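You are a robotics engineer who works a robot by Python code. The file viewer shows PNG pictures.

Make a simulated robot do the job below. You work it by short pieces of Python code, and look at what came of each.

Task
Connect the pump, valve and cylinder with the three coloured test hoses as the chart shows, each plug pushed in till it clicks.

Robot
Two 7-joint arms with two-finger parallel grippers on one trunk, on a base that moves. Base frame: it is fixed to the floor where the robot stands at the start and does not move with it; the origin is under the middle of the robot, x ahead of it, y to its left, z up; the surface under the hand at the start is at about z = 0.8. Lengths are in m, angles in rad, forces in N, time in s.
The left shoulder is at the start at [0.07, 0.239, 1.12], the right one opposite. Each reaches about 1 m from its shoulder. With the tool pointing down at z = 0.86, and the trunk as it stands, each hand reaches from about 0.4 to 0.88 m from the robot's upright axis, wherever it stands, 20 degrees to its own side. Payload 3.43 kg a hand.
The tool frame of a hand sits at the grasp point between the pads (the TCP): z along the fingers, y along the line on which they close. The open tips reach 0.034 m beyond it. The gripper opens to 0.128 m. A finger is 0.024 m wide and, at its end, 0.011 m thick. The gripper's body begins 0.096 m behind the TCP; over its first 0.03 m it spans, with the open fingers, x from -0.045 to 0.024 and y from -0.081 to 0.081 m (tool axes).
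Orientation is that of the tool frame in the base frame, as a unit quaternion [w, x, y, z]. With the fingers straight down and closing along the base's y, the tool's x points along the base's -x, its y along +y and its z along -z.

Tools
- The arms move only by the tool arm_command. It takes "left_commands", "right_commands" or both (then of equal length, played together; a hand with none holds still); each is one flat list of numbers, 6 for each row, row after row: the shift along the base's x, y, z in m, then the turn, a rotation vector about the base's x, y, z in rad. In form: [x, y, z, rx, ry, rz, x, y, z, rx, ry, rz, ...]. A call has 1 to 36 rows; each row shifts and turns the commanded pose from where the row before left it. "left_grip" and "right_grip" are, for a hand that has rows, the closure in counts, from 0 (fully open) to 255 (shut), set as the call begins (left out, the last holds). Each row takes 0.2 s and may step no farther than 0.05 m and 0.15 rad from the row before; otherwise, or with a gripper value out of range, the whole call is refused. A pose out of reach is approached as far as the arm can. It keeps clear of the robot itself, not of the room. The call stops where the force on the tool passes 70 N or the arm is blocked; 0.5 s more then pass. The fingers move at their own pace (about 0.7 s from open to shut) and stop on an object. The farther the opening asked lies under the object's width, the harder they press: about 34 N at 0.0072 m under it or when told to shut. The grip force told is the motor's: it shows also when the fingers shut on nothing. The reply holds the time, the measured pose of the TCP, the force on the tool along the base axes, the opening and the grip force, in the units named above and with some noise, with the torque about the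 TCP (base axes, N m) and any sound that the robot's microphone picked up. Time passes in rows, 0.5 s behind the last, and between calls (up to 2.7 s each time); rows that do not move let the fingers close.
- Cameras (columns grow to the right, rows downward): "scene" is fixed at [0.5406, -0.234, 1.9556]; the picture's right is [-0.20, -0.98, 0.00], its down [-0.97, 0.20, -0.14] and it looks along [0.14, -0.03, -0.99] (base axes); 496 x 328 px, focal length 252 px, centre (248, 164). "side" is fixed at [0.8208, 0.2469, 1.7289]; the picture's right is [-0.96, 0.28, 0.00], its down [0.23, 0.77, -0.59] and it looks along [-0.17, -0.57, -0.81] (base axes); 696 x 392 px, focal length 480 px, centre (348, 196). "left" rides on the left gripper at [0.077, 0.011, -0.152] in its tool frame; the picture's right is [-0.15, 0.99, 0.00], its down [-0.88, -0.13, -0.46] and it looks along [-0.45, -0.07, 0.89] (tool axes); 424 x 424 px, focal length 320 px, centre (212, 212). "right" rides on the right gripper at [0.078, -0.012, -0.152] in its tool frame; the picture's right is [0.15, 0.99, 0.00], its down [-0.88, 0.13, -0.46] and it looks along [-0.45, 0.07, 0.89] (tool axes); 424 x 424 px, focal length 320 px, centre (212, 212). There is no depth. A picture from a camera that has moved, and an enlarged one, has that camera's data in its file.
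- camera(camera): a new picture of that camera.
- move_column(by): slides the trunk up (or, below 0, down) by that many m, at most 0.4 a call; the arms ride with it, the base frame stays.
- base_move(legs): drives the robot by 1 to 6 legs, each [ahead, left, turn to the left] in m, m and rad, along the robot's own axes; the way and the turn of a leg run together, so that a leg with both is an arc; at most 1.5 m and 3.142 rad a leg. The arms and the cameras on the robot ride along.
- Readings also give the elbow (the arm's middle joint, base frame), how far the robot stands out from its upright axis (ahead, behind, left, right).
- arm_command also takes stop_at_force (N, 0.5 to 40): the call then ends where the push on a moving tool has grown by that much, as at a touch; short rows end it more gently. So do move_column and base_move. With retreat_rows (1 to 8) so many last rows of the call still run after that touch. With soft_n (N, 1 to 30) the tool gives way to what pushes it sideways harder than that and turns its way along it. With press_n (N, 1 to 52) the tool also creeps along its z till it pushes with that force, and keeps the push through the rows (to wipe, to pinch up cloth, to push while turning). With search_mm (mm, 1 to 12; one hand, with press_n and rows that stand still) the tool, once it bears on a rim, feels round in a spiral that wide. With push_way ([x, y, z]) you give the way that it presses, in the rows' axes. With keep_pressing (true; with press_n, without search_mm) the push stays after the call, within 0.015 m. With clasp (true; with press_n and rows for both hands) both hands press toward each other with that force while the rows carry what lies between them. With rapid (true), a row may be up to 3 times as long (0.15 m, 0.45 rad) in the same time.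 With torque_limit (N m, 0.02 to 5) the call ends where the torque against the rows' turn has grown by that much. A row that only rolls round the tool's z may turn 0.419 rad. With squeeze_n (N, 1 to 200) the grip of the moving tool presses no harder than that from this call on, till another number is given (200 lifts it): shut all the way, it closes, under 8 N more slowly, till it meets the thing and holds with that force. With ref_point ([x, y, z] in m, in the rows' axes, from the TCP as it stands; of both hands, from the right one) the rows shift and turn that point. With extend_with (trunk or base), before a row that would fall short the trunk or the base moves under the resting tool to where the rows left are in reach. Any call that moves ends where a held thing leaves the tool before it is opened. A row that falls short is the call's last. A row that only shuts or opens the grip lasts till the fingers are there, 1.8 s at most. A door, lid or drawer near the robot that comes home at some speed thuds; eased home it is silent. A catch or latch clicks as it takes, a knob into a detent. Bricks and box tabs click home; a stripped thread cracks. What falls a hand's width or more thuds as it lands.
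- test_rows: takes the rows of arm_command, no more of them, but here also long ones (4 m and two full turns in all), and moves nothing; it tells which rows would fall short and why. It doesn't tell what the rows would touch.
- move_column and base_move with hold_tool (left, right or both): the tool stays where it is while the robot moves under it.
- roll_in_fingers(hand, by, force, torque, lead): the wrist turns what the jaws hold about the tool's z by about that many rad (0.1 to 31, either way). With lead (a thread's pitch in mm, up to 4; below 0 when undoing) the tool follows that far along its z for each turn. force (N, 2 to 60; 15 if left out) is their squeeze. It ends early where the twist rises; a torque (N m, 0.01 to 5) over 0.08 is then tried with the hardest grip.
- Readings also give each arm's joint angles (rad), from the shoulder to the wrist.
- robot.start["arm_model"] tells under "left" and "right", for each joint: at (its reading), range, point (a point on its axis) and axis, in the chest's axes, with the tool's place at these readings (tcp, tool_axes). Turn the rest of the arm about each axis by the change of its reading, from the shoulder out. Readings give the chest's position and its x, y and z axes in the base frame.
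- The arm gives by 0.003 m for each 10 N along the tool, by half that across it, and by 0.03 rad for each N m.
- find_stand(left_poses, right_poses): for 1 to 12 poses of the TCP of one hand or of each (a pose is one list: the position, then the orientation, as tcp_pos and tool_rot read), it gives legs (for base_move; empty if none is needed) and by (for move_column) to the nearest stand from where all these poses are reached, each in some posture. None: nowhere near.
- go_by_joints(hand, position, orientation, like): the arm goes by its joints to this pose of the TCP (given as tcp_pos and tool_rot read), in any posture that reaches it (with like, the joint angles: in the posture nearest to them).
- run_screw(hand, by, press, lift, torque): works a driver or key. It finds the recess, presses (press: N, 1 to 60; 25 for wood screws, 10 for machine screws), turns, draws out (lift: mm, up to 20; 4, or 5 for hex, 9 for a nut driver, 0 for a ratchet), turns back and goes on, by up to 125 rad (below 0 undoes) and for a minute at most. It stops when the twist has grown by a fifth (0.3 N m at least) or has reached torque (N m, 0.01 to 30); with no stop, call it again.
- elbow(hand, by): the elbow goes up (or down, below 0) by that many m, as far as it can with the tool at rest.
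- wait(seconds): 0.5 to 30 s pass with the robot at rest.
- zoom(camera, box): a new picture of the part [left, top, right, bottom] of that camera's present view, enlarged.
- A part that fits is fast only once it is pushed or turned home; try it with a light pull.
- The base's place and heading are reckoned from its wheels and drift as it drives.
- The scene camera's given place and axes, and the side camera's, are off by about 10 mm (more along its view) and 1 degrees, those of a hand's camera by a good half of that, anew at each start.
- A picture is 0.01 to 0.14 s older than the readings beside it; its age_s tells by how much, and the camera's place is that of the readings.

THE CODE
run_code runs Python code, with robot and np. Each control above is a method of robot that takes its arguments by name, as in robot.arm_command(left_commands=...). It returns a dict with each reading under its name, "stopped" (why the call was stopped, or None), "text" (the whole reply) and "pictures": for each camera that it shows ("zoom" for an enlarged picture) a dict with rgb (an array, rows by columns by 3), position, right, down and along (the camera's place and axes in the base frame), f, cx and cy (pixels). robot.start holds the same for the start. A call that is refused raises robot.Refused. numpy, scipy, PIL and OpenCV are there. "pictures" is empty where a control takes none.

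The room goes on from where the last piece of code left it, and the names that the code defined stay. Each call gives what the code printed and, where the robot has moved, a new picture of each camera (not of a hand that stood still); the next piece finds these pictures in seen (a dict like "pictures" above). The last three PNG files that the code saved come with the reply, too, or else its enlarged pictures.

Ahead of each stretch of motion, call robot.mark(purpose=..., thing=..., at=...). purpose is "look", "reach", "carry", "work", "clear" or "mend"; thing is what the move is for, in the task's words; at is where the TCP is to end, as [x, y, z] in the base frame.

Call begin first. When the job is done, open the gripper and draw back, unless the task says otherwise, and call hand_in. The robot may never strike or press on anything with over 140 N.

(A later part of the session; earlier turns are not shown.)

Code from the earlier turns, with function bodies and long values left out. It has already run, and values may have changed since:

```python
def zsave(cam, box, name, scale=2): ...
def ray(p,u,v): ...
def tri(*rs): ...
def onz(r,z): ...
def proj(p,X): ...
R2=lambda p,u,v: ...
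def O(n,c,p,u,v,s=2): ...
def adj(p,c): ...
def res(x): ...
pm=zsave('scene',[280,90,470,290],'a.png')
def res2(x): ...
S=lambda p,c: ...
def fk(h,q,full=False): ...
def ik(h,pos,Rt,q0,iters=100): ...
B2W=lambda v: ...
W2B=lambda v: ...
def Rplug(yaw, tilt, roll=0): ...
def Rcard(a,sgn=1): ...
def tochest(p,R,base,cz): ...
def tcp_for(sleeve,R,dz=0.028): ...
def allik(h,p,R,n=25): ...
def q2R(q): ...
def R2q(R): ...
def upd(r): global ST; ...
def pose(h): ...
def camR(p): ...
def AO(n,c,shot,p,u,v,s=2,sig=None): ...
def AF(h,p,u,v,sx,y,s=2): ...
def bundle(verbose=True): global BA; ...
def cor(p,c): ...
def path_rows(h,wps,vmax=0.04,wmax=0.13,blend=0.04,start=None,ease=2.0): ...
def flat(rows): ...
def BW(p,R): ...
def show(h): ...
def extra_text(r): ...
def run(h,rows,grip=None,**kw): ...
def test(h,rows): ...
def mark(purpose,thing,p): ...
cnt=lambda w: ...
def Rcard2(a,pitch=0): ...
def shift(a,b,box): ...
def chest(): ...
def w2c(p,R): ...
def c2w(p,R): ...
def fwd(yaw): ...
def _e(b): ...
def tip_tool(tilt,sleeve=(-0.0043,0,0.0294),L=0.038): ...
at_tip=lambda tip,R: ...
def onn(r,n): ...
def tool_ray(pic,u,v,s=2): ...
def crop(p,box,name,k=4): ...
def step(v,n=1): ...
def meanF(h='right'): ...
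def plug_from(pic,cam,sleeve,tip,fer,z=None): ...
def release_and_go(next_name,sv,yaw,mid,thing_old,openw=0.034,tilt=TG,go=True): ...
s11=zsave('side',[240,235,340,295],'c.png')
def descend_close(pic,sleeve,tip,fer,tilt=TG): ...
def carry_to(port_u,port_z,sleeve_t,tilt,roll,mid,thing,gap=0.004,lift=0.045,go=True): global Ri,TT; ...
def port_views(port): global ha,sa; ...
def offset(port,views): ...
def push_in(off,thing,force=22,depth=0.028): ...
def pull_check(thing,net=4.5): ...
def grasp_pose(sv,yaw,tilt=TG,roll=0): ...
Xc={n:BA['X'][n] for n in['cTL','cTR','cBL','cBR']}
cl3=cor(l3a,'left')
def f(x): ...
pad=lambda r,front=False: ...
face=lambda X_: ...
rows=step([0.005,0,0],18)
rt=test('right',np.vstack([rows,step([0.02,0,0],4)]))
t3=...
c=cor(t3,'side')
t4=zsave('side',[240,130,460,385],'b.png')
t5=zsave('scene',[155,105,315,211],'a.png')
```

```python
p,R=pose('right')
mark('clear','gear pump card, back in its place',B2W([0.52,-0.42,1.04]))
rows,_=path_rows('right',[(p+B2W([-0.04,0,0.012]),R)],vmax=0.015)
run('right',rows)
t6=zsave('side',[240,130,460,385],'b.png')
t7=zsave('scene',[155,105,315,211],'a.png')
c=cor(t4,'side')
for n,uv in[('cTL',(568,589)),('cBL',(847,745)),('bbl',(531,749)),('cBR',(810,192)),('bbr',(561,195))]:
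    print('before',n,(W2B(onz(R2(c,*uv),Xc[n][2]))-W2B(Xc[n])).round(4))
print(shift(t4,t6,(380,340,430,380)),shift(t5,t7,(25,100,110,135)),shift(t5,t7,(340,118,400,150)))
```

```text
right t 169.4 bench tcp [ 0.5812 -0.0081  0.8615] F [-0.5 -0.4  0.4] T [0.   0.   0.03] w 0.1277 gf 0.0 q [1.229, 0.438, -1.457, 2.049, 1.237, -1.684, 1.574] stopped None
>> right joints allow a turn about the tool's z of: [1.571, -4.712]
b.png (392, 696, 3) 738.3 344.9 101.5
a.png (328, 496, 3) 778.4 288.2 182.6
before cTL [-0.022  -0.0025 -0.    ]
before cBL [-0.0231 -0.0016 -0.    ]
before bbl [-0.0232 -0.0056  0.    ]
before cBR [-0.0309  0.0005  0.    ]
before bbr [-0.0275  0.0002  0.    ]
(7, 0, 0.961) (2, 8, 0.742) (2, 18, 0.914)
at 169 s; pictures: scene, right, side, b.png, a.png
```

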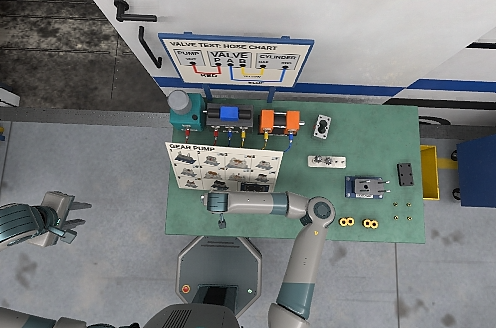

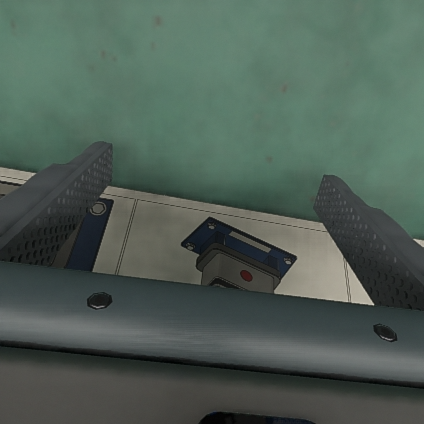

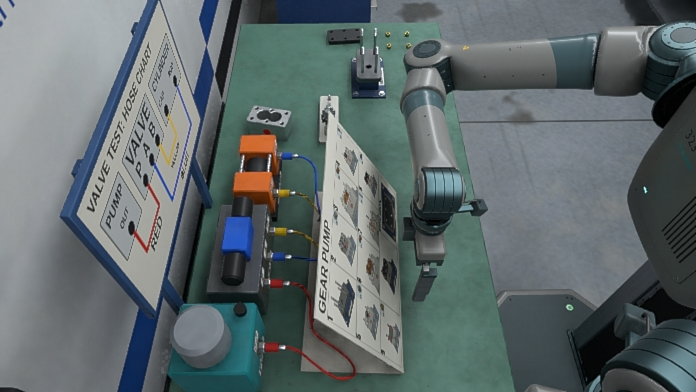

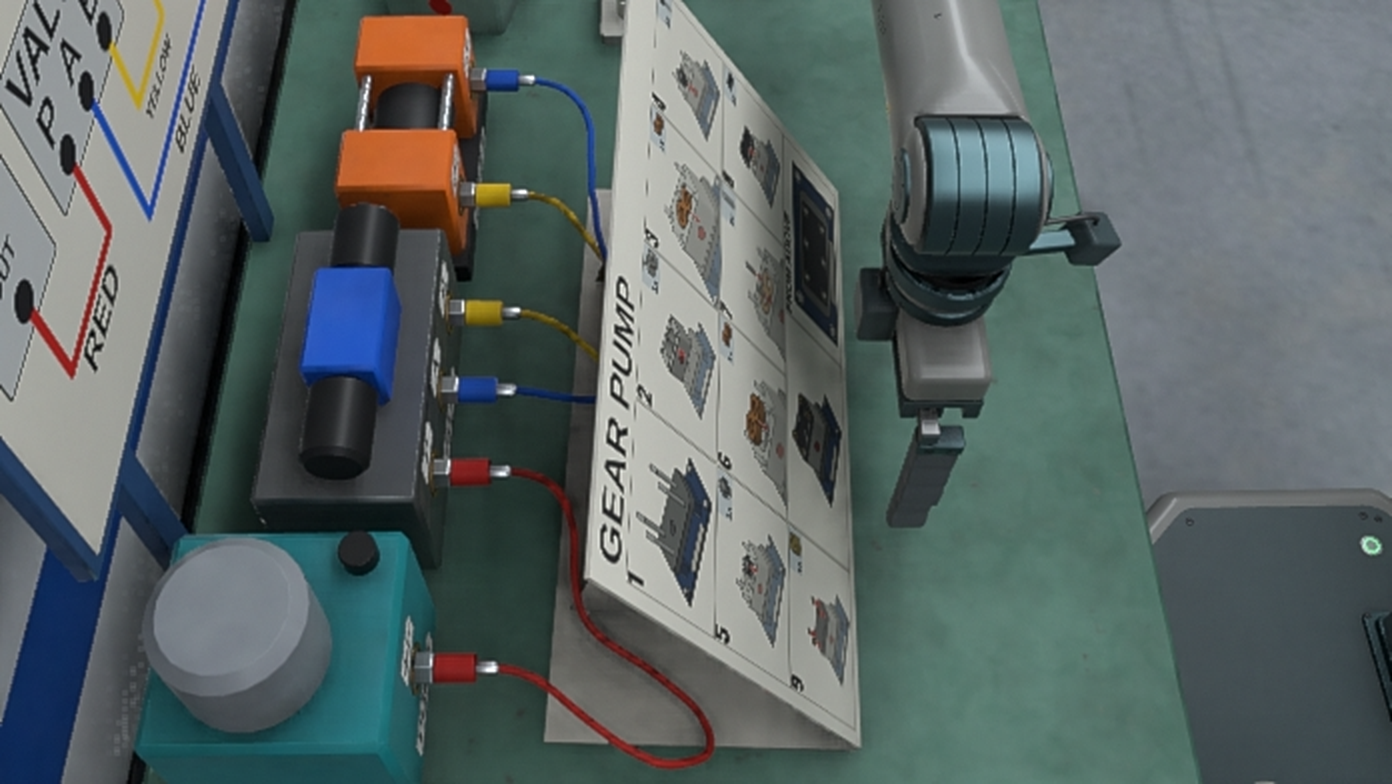

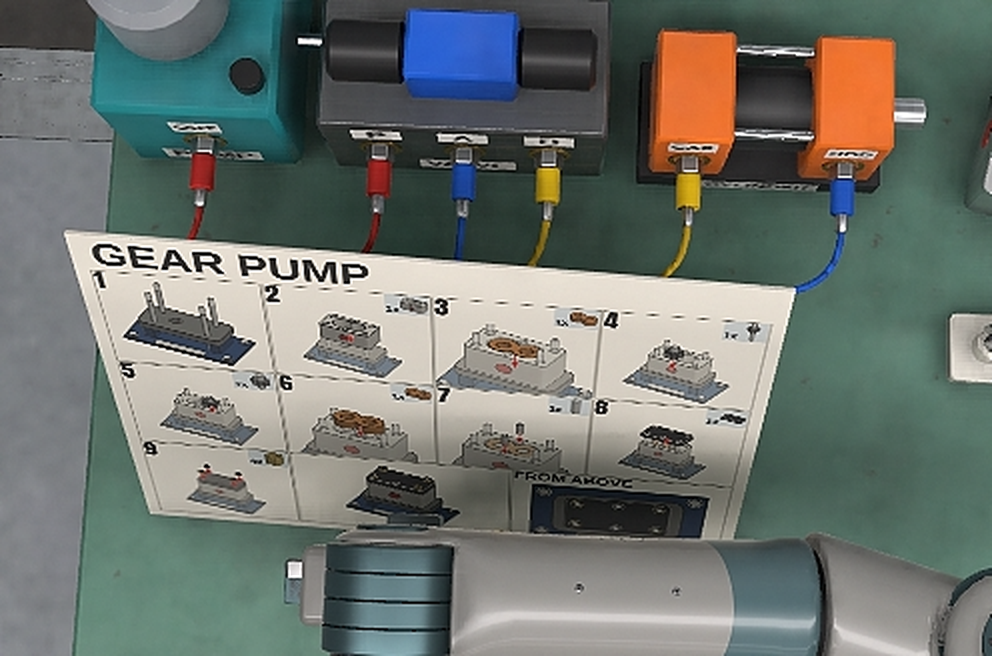

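```python
c=cor(t6,'side')
for n,uv in[('cTL',(586,580)),('cBL',(860,747)),('bbl',(545,741)),('cBR',(838,193))]:
    print('side',n,(W2B(onz(R2(c,*uv),Xc[n][2]))-W2B(Xc[n])).round(4))
c=cor(t7,'scene')
for n,uv in[('cTL',(64,231)),('cTR',(796,289)),('cBL',(150,513))]:
    print('scene',n,(W2B(onz(R2(c,*uv),Xc[n][2]))-W2B(Xc[n])).round(4))
o,d=R2(cl3,372,200); o=W2B(o);d=W2B(d); print('rib top',(o+d*(-0.1344-o[1])/d[1]).round(3))
t8=zsave('side',[265,180,345,270],'a.png')
t9=zsave('side',[265,270,375,390],'b.png')
```

```text
side cTL [-0.0304 -0.0067 -0.    ]
side cBL [-0.031  -0.0003 -0.    ]
side bbl [-0.0316 -0.0102  0.    ]
side cBR [-0.0525  0.0019  0.    ]
scene cTL [-0.0317 -0.0077 -0.    ]
scene cTR [-0.0524 -0.0077  0.    ]
scene cBL [-0.0311 -0.0005 -0.    ]
rib top [ 0.775 -0.134  1.008]
a.png (392, 696, 3) 2091.9 535.3 69.7
b.png (392, 696, 3) 1568.9 439.5 -241.7
at 169 s; pictures: a.png, b.png
```

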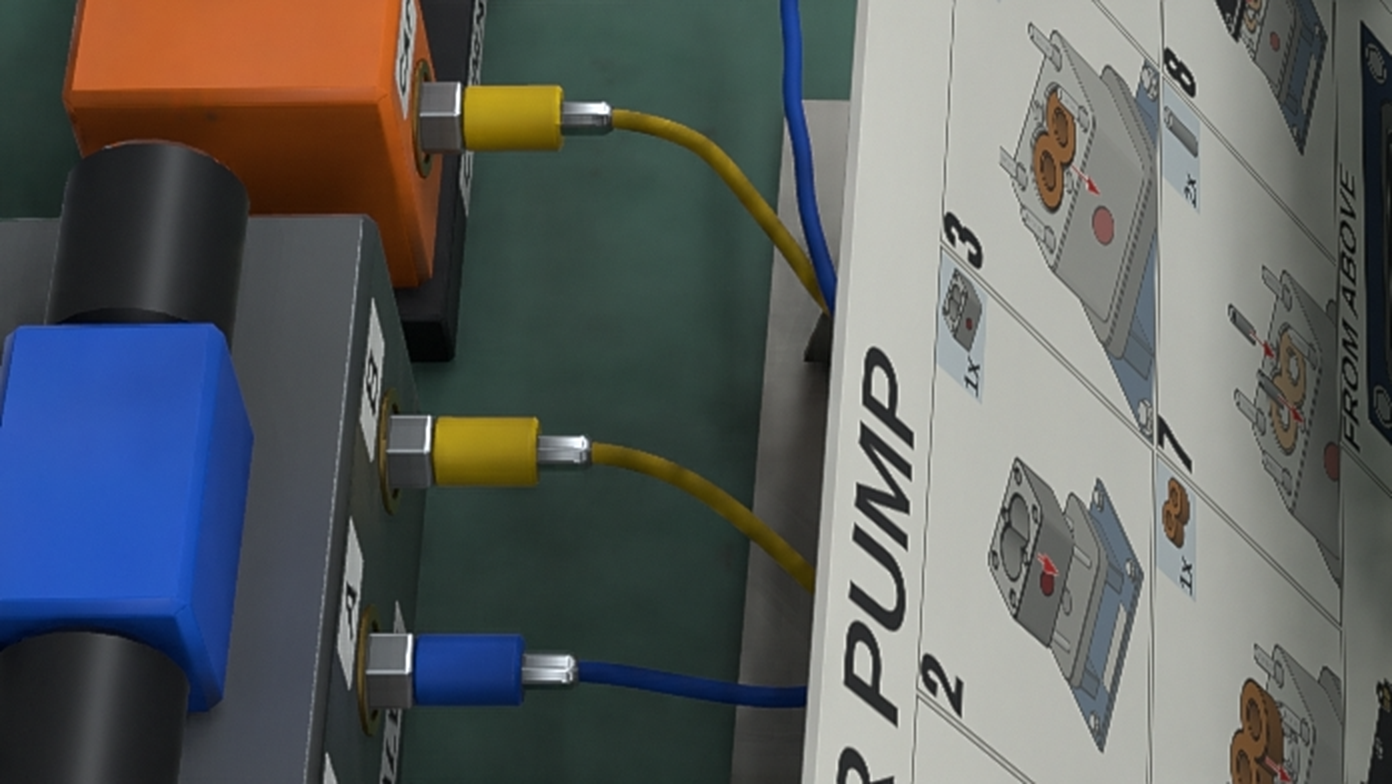

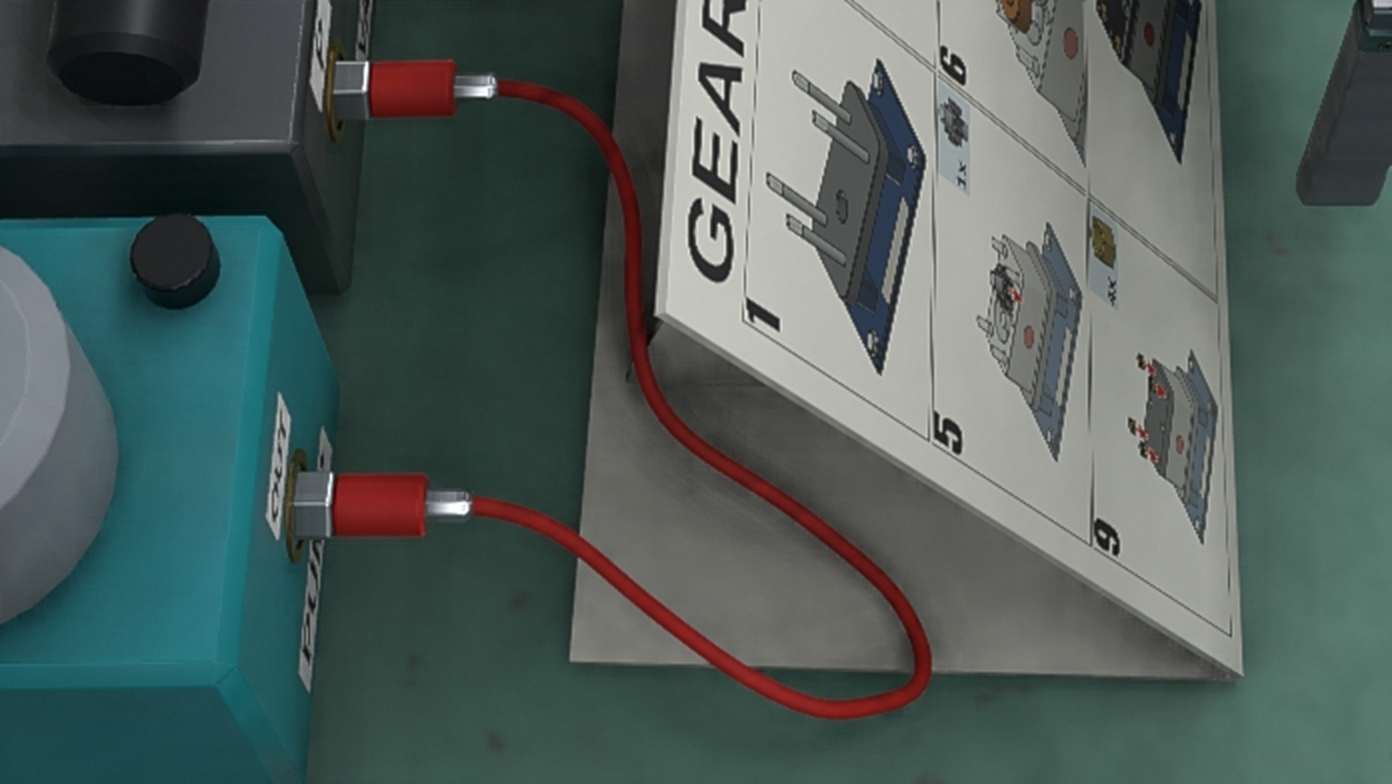

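```python
from scipy.optimize import minimize
def elastica(u0,u1,rib,L=0.385,Nn=36,th0=None,side=1):
    # planar rod from (0.836,u0) heading -n to (0.836,u1) heading +n ; rib = (n_tip,u) half-line toward -n
    ds=L/Nn; sg=np.sign(u1-u0)
    a0=np.pi; a1=np.pi-sg*np.pi
    def pts(t): return np.vstack([[0.836,u0],[0.836,u0]+np.cumsum(ds*np.c_[np.cos(t),np.sin(t)],0)])
    def E(t):
        k=np.diff(np.r_[a0,t,a1]); w=np.r_[2,np.ones(Nn-1),2]; return 0.5*np.sum(w*k*k)/ds
    def cross(t):
        Q=pts(t); s=(Q[:,1]-rib[1])*sg; i=np.where((s[:-1]<0)&(s[1:]>=0))[0]
        if len(i)==0: return 0.
        i=i[0] if side>0 else i[-1]; a=-s[i]/(s[i+1]-s[i]); return (Q[i,0]+a*(Q[i+1,0]-Q[i,0])-rib[0])*100
    cons=[{'type':'eq','fun':lambda t:(pts(t)[-1]-[0.836,u1])*100},{'type':'ineq','fun':cross}]
    if th0 is None: th0=np.linspace(a0,a1,Nn)
    s=minimize(E,th0,constraints=cons,method='SLSQP',options=dict(maxiter=300,ftol=1e-8)); return s.fun,s.x,pts(s.x)
def track(u0,u1,ribu,ns,du,skew):
    th=None; out={}
    for n in np.r_[np.arange(0.70,0.775,0.01)]:
        if th is None:
            _,th,_=elastica(u0,u1,(0.5,ribu+du)); th=th+skew*np.sin(np.linspace(0,np.pi,len(th)))
        e,th,Q=elastica(u0,u1,(n,ribu+du),th0=th)
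    for n in ns:
        e,th,Q=elastica(u0,u1,(n,ribu+du),th0=th); e2,_,_=elastica(u0,u1,(n+0.001,ribu+du),th0=th); e3,_,_=elastica(u0,u1,(n,ribu+du+0.001),th0=th)
        out[round(n,3)]=(round((e2-e)/0.001),round((e3-e)/0.001))
    return out,Q
ns=[0.78,0.79,0.80,0.81]
for du in[0,-0.015,-0.025]:
    print('du',du)
    print(' red ',track(0.042,0.168,0.119,ns,du,-0.3)[0])
    print(' yel ',track(-0.178,-0.078,-0.135,ns,du,-0.3)[0])
    print(' blue',track(-0.288,-0.018,-0.135,ns,du,-0.3)[0])
```

```text
du 0
 red  {0.78: (663, -738), 0.79: (974, -752), 0.8: (1234, -769), 0.81: (1784, -552)}
 yel  {0.78: (705, 737), 0.79: (877, 944), 0.8: (1402, 886), 0.81: (1838, 1050)}
 blue {0.78: (533, -147), 0.79: (559, -176), 0.8: (583, -174), 0.81: (649, -118)}
du -0.015
 red  {0.78: (727, 685), 0.79: (992, 604), 0.8: (1168, 695), 0.81: (1501, 384)}
 yel  {0.78: (480, 749), 0.79: (648, 1025), 0.8: (1221, 1258), 0.81: (2366, 1261)}
 blue {0.78: (524, -192), 0.79: (549, -135), 0.8: (560, -89), 0.81: (537, -92)}
du -0.025
 red  {0.78: (713, 687), 0.79: (1011, 650), 0.8: (1262, 753), 0.81: (1730, 502)}
 yel  {0.78: (248, 675), 0.79: (440, 918), 0.8: (888, 1298), 0.81: (1915, 2157)}
 blue {0.78: (543, 106), 0.79: (554, 130), 0.8: (565, 147), 0.81: (570, 133)}
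at 169 s; pictures: none, as the robot has not moved
```

```python
p,R=pose('right'); pb_=W2B(p)
mark('mend','gear pump card, pushed back after the hoses sprang it forward',B2W([0.624,-0.012,0.848]))
r1_,_=path_rows('right',[(B2W([0.594,-0.012,0.848]),R)],vmax=0.008,ease=1)
rows=np.vstack([r1_,step([0.004,0,0],7),step([0.002,0,0],1)])
run('right',rows,stop_at_force=7)
t10=zsave('side',[240,130,460,385],'b.png')
run('right',np.vstack([step([-0.001,0,0],30),np.zeros((2,6))])); print(meanF())
t11=zsave('side',[240,130,460,385],'c.png')
t12=zsave('scene',[155,105,315,211],'a.png')
```

```text
right t 172.3 bench tcp [ 0.6223 -0.0135  0.8486] F [-2.9  0.3  1.5] T [-0.04  0.08 -0.1 ] w 0.1277 gf 0.1 q [1.232, 0.435, -1.466, 1.913, 1.232, -1.635, 1.454] stopped None
>> right joints allow a turn about the tool's z of: [1.745, -4.538]
b.png (392, 696, 3) 738.3 344.9 101.5
right t 178.7 bench tcp [ 0.5909 -0.0112  0.8477] F [0.2 0.6 0.1] T [ 0.03  0.02 -0.04] w 0.1277 gf 0.1 q [1.216, 0.445, -1.47, 2.009, 1.216, -1.656, 1.529] stopped None
>> right joints allow a turn about the tool's z of: [1.571, -4.538]
[-0.2 -0.   0. ]
c.png (392, 696, 3) 738.3 344.9 101.5
a.png (328, 496, 3) 778.4 288.2 182.6
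at 179 s; pictures: scene, right, side, b.png, c.png, a.png
```

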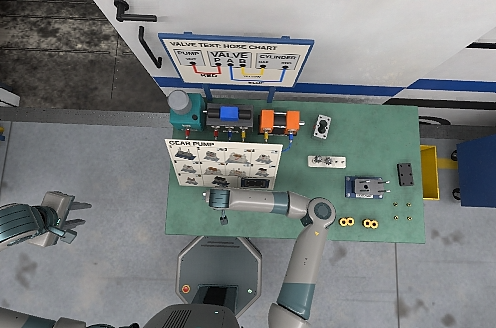

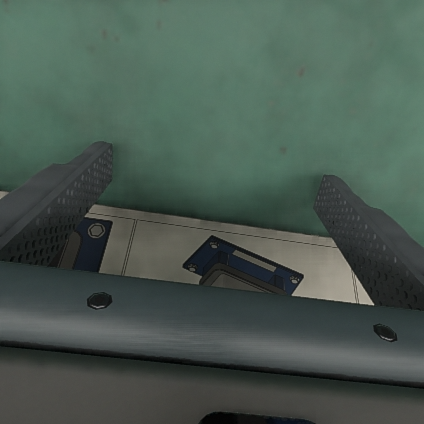

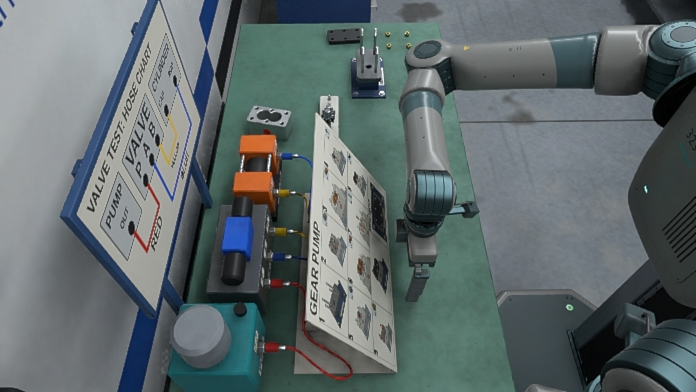

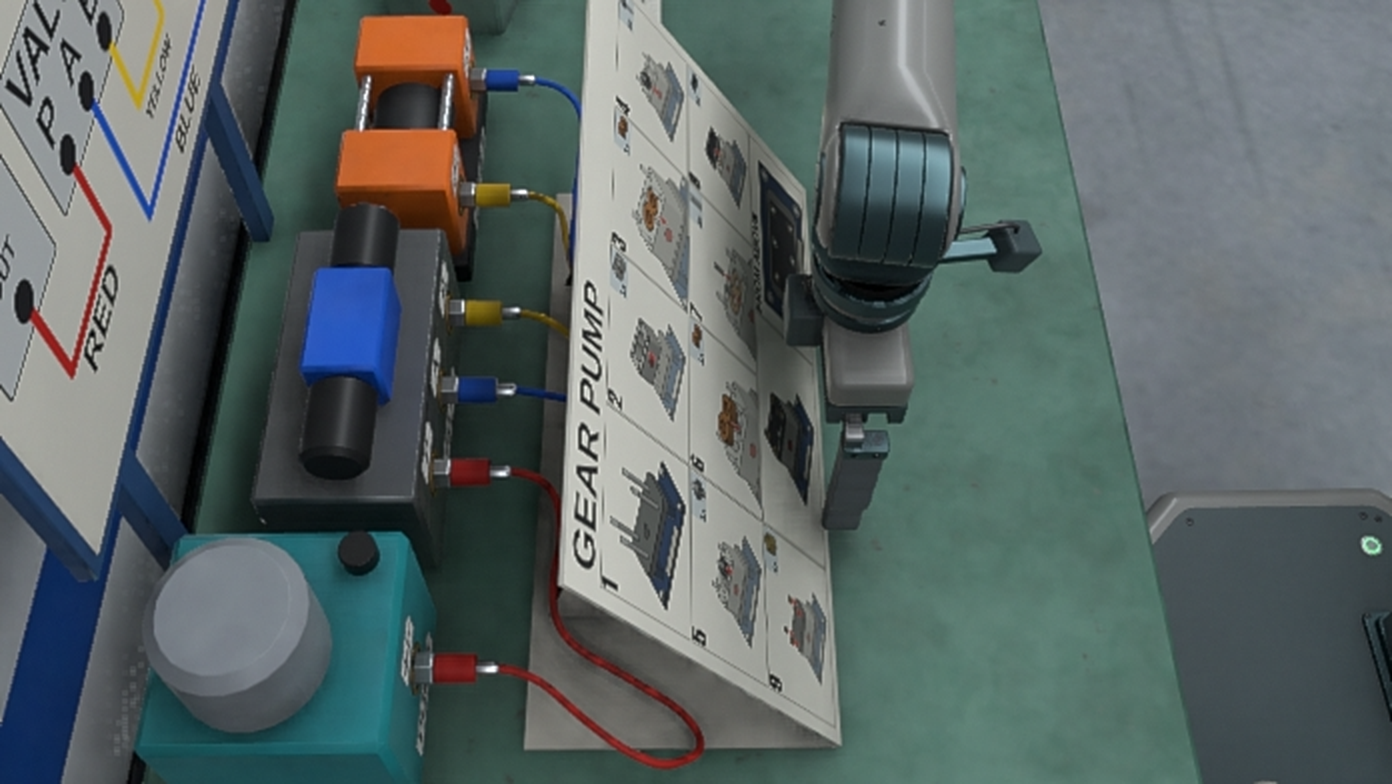

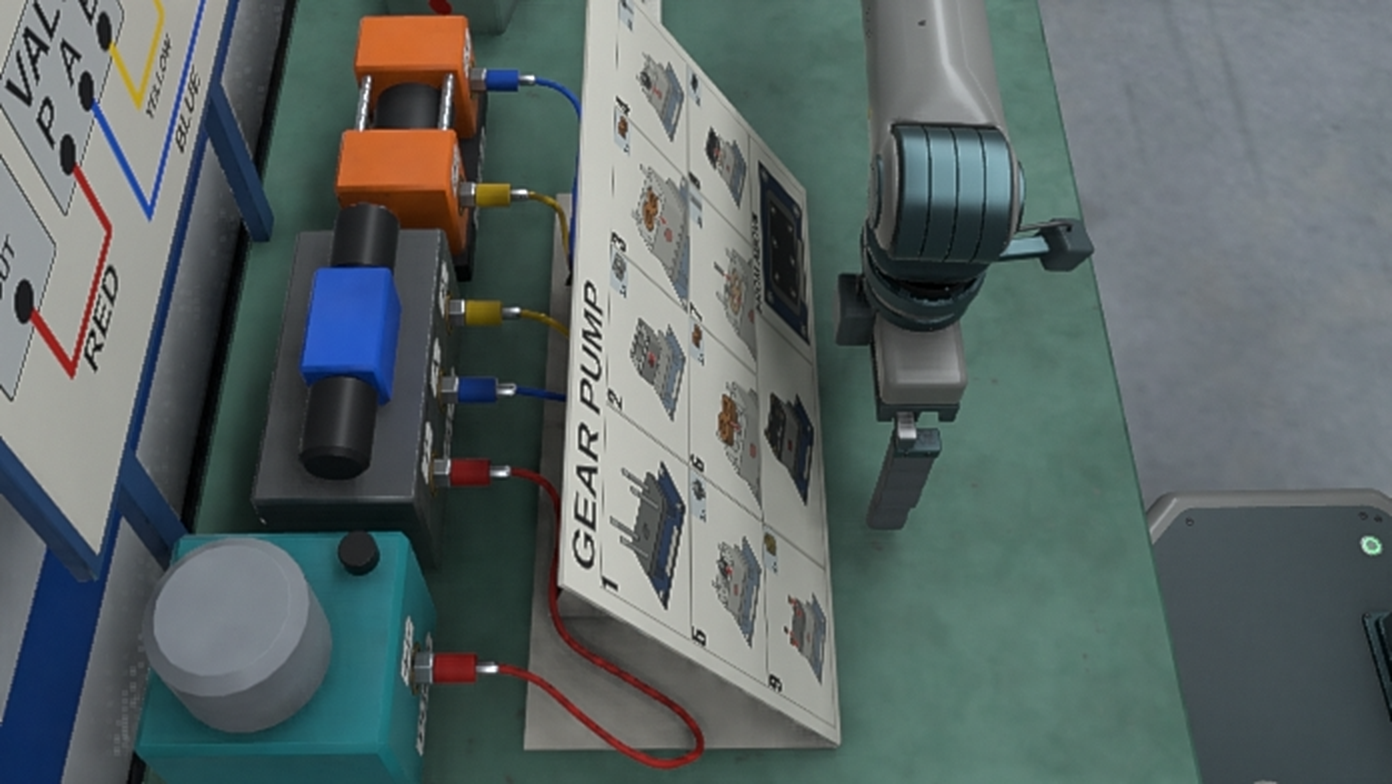

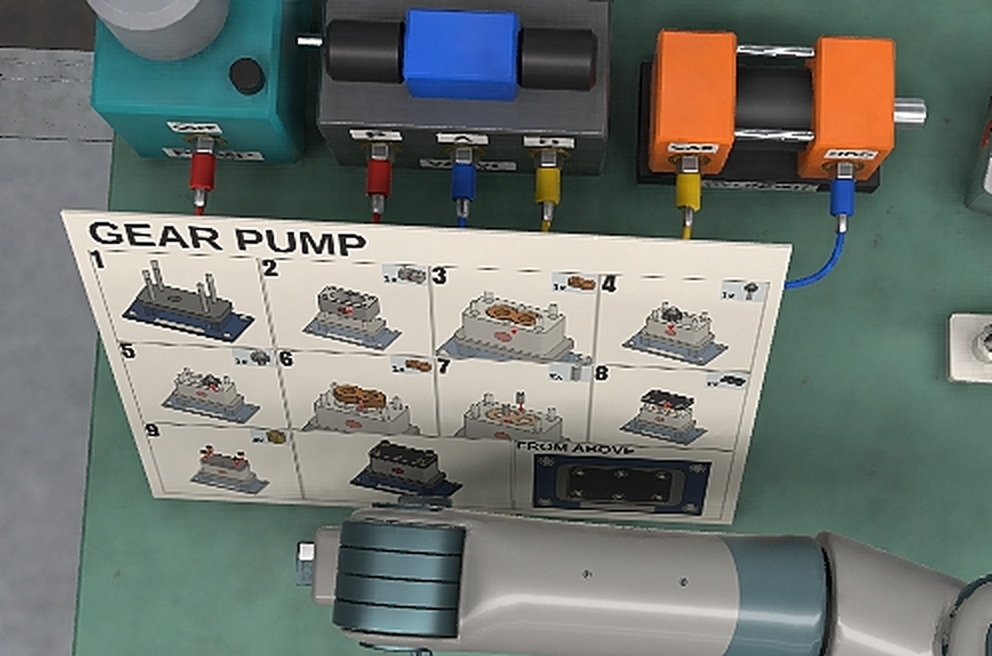

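```python
p,R=pose('right')
w=[(B2W([0.565,-0.04,0.89]),R),BW([0.53,-0.44,1.05],Rplug(0,0,0))]
rr,pr_=path_rows('right',w,vmax=0.04,blend=0.05,ease=3)
rt=test('right',rr)
if 'every row' in rt['text']:
    mark('clear','gear pump card, back in its place',w[-1][0])
    r=upd(robot.arm_command(right_commands=flat(rr),left_commands=flat(np.zeros_like(rr)),left_grip=0)); show('left'); show('right'); extra_text(r)
    r=upd(robot.wait(seconds=3)); extra_text(r)
f1=zsave('scene',[155,105,315,211],'a.png')
f2=zsave('side',[240,130,460,385],'b.png')
f3=zsave('scene',[280,90,470,290],'c.png')
print('card since release',shift(t12,f1,(25,100,110,135)),shift(t12,f1,(340,118,400,150)))
c=cor(f1,'scene')
for n,uv in[('cTL',(61,210)),('cTR',(793,244)),('cBL',(155,497)),('cBR',(732,524))]:
    print(n,(W2B(onz(R2(c,*uv),Xc[n][2]))-W2B(Xc[n])).round(4))
for nm,b in[('housing',(192,38,228,84)),('gears',(185,104,252,130)),('fixture',(246,138,325,178)),('cover',(332,117,363,160))]: print(nm,shift(pm,f3,b))
```

```text
16 rows: every row is in reach
left t 183.2 bench tcp [0.5194 0.3993 1.1676] F [ 0.  -0.1  0. ] T [ 0.03 -0.01  0.01] w 0.1278 gf 0.1 q [2.346, 1.105, -1.89, 2.19, -1.138, 1.751, -0.782] stopped None
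right t 183.2 bench tcp [ 0.5312 -0.441   1.0503] F [0.9 0.  0.5] T [-0.04 -0.04  0.01] w 0.1277 gf 0.0 q [1.401, 1.431, -1.133, 2.072, 1.681, -1.812, 0.642] stopped None
>> left joints allow a turn about the tool's z of: [2.269, -3.84] | right joints allow a turn about the tool's z of: [2.269, -3.491]
a.png (328, 496, 3) 778.4 288.2 182.6
b.png (392, 696, 3) 738.3 344.9 101.5
c.png (328, 496, 3) 412.5 89.3 121.4
card since release (0, 0, 1.0) (0, 0, 0.999)
cTL [-0.0195 -0.005  -0.    ]
cTR [-0.0261 -0.0055  0.    ]
cBL [-0.0194 -0.0032 -0.    ]
cBR [-0.0267 -0.002   0.    ]
housing (0, 0, 0.99)
gears (0, 0, 0.987)
fixture (0, 0, 0.99)
cover (0, 0, 0.997)
at 186 s; pictures: scene, right, left, side, a.png, b.png, c.png
```

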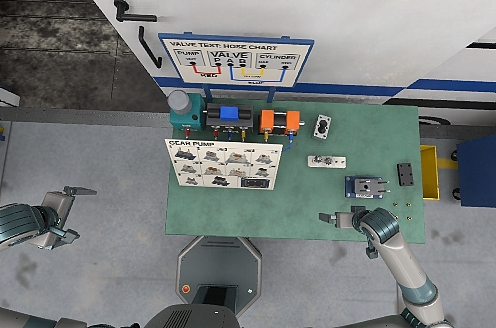

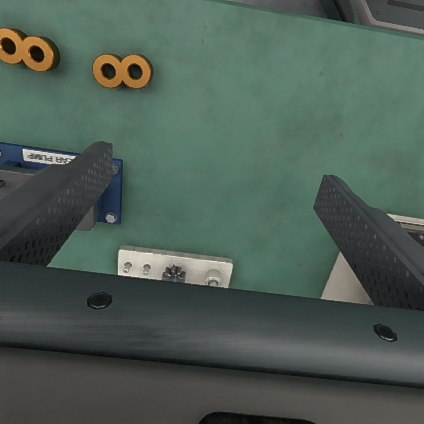

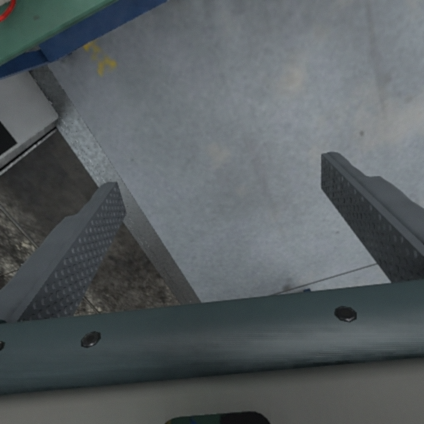

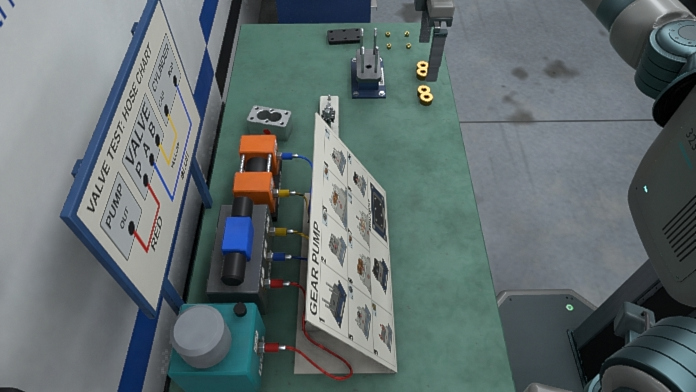

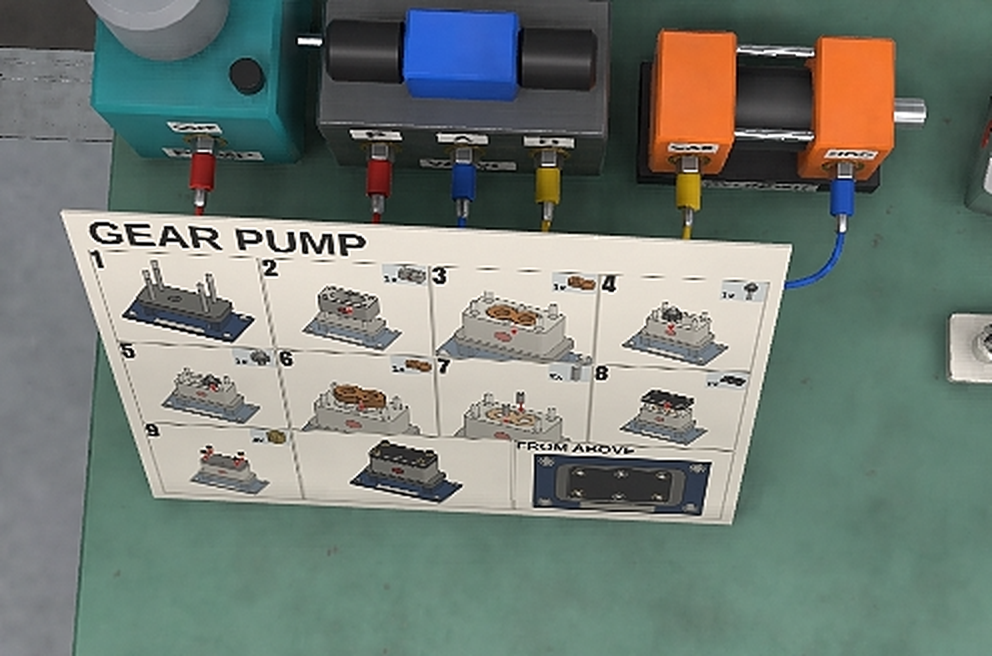

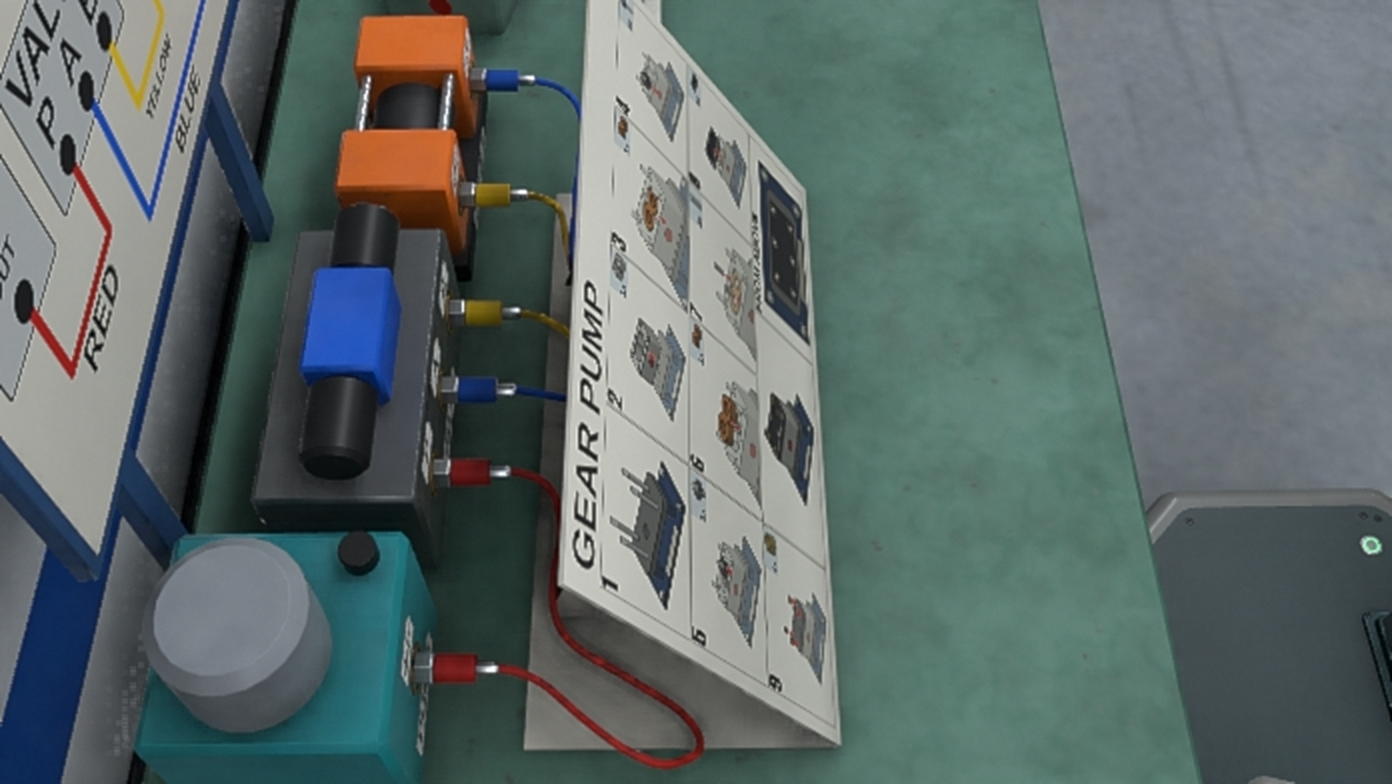

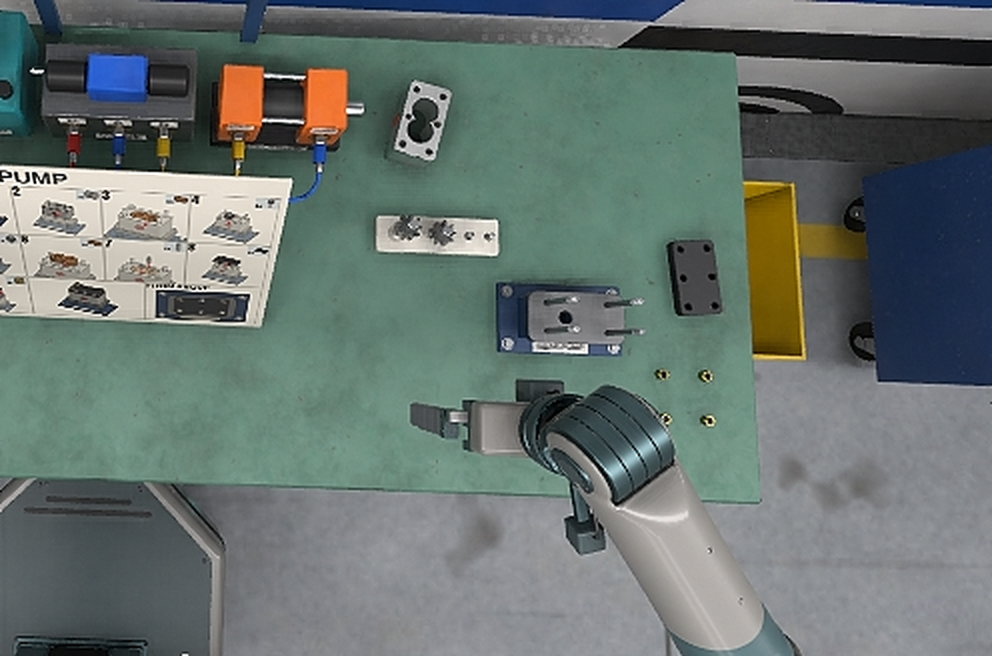

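```python
g1=zsave('side',[240,235,340,295],'a.png')
g2=zsave('side',[235,145,345,240],'b.png')
g3=zsave('side',[225,318,325,378],'c.png')
print('P plug vs just after plugging',shift(s11,g1,(175,280,345,355)))
```

```text
a.png (392, 696, 3) 3137.9 726.9 -254.8
b.png (392, 696, 3) 1981.8 587.3 210.4
c.png (392, 696, 3) 3137.9 824.9 -797.1
P plug vs just after plugging (0, 1, 0.777)
at 186 s; pictures: a.png, b.png, c.png
```

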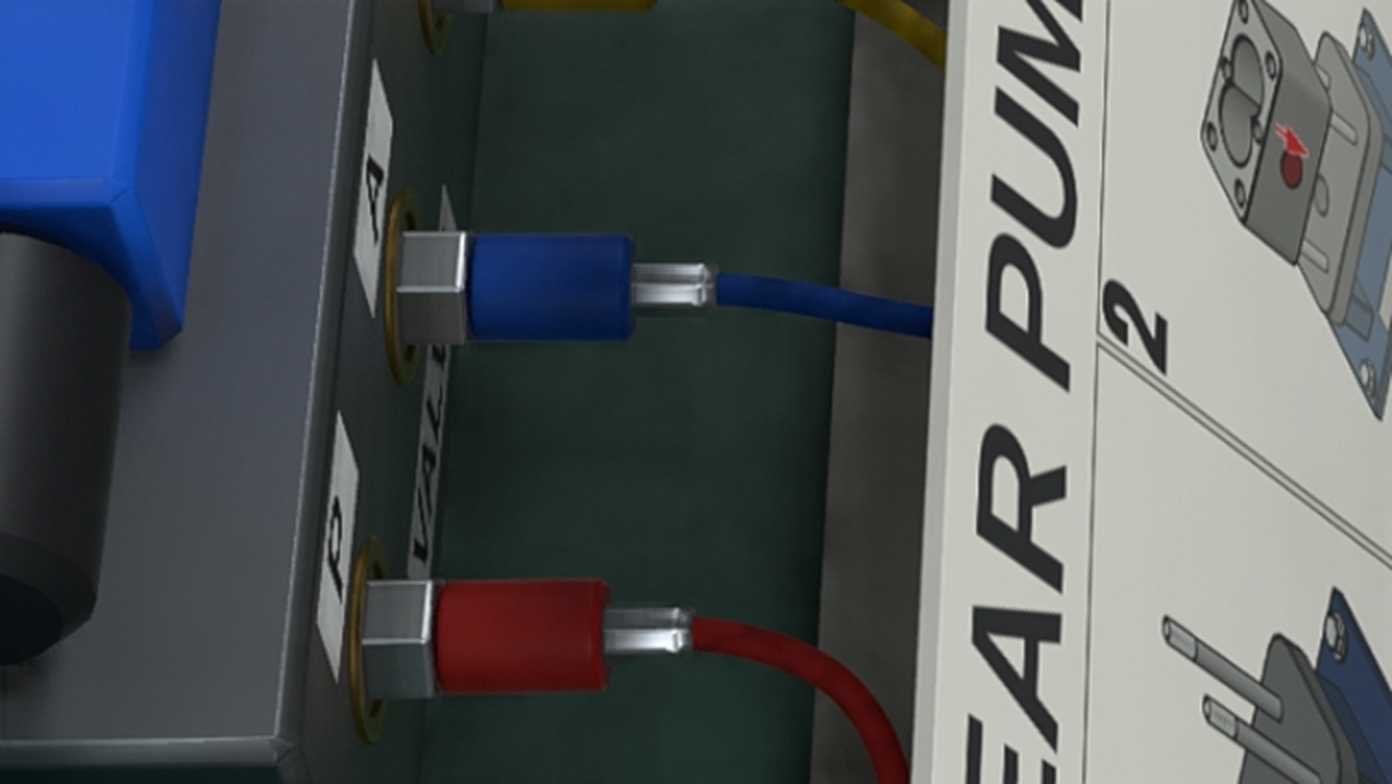

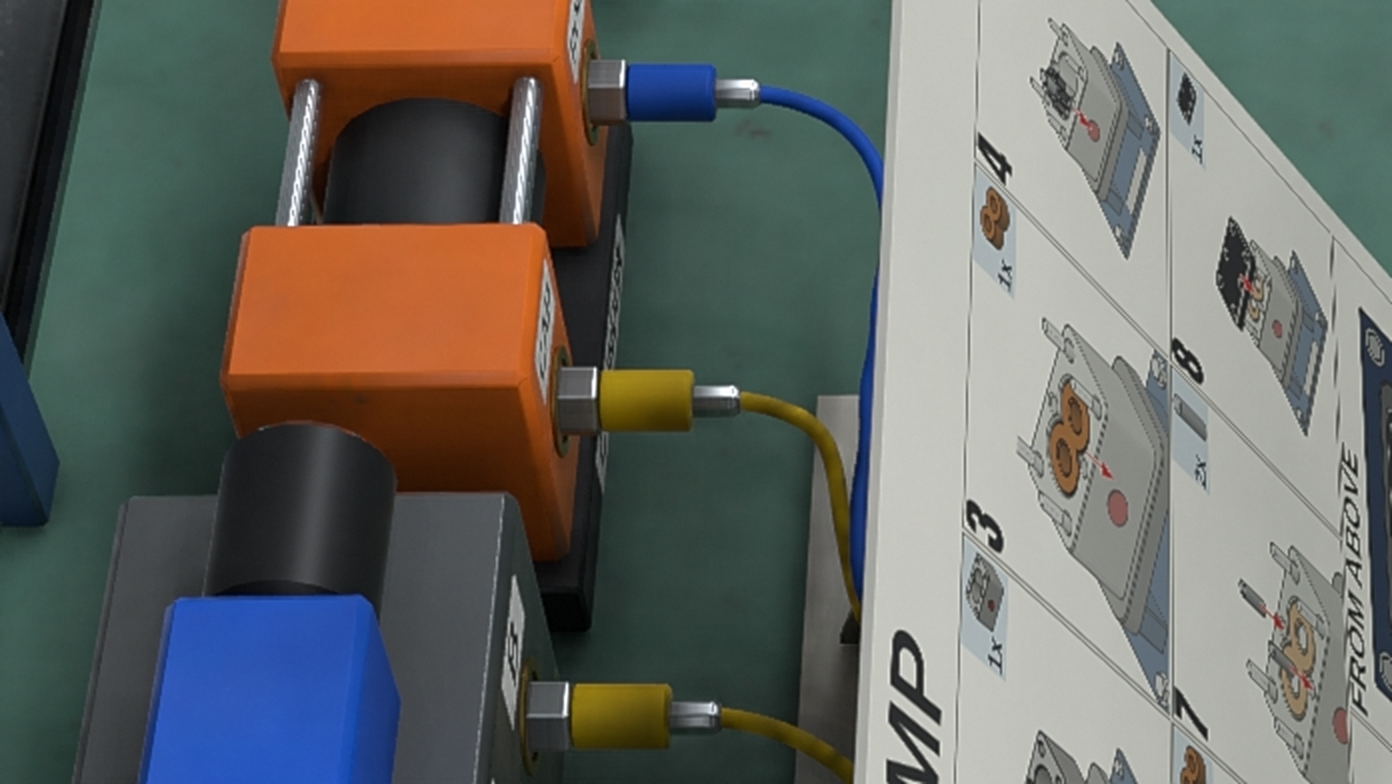

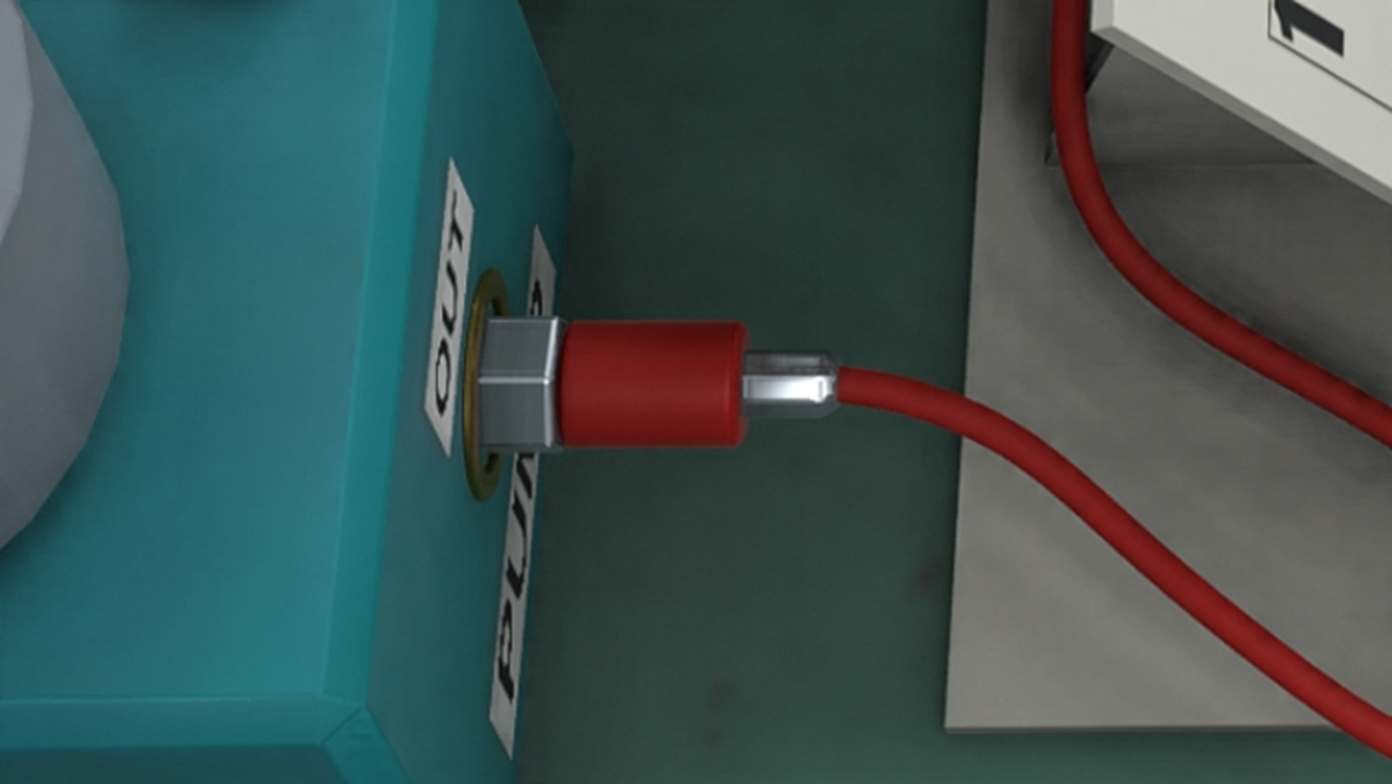

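Request:
hand_in()

```text
Handed in.
```

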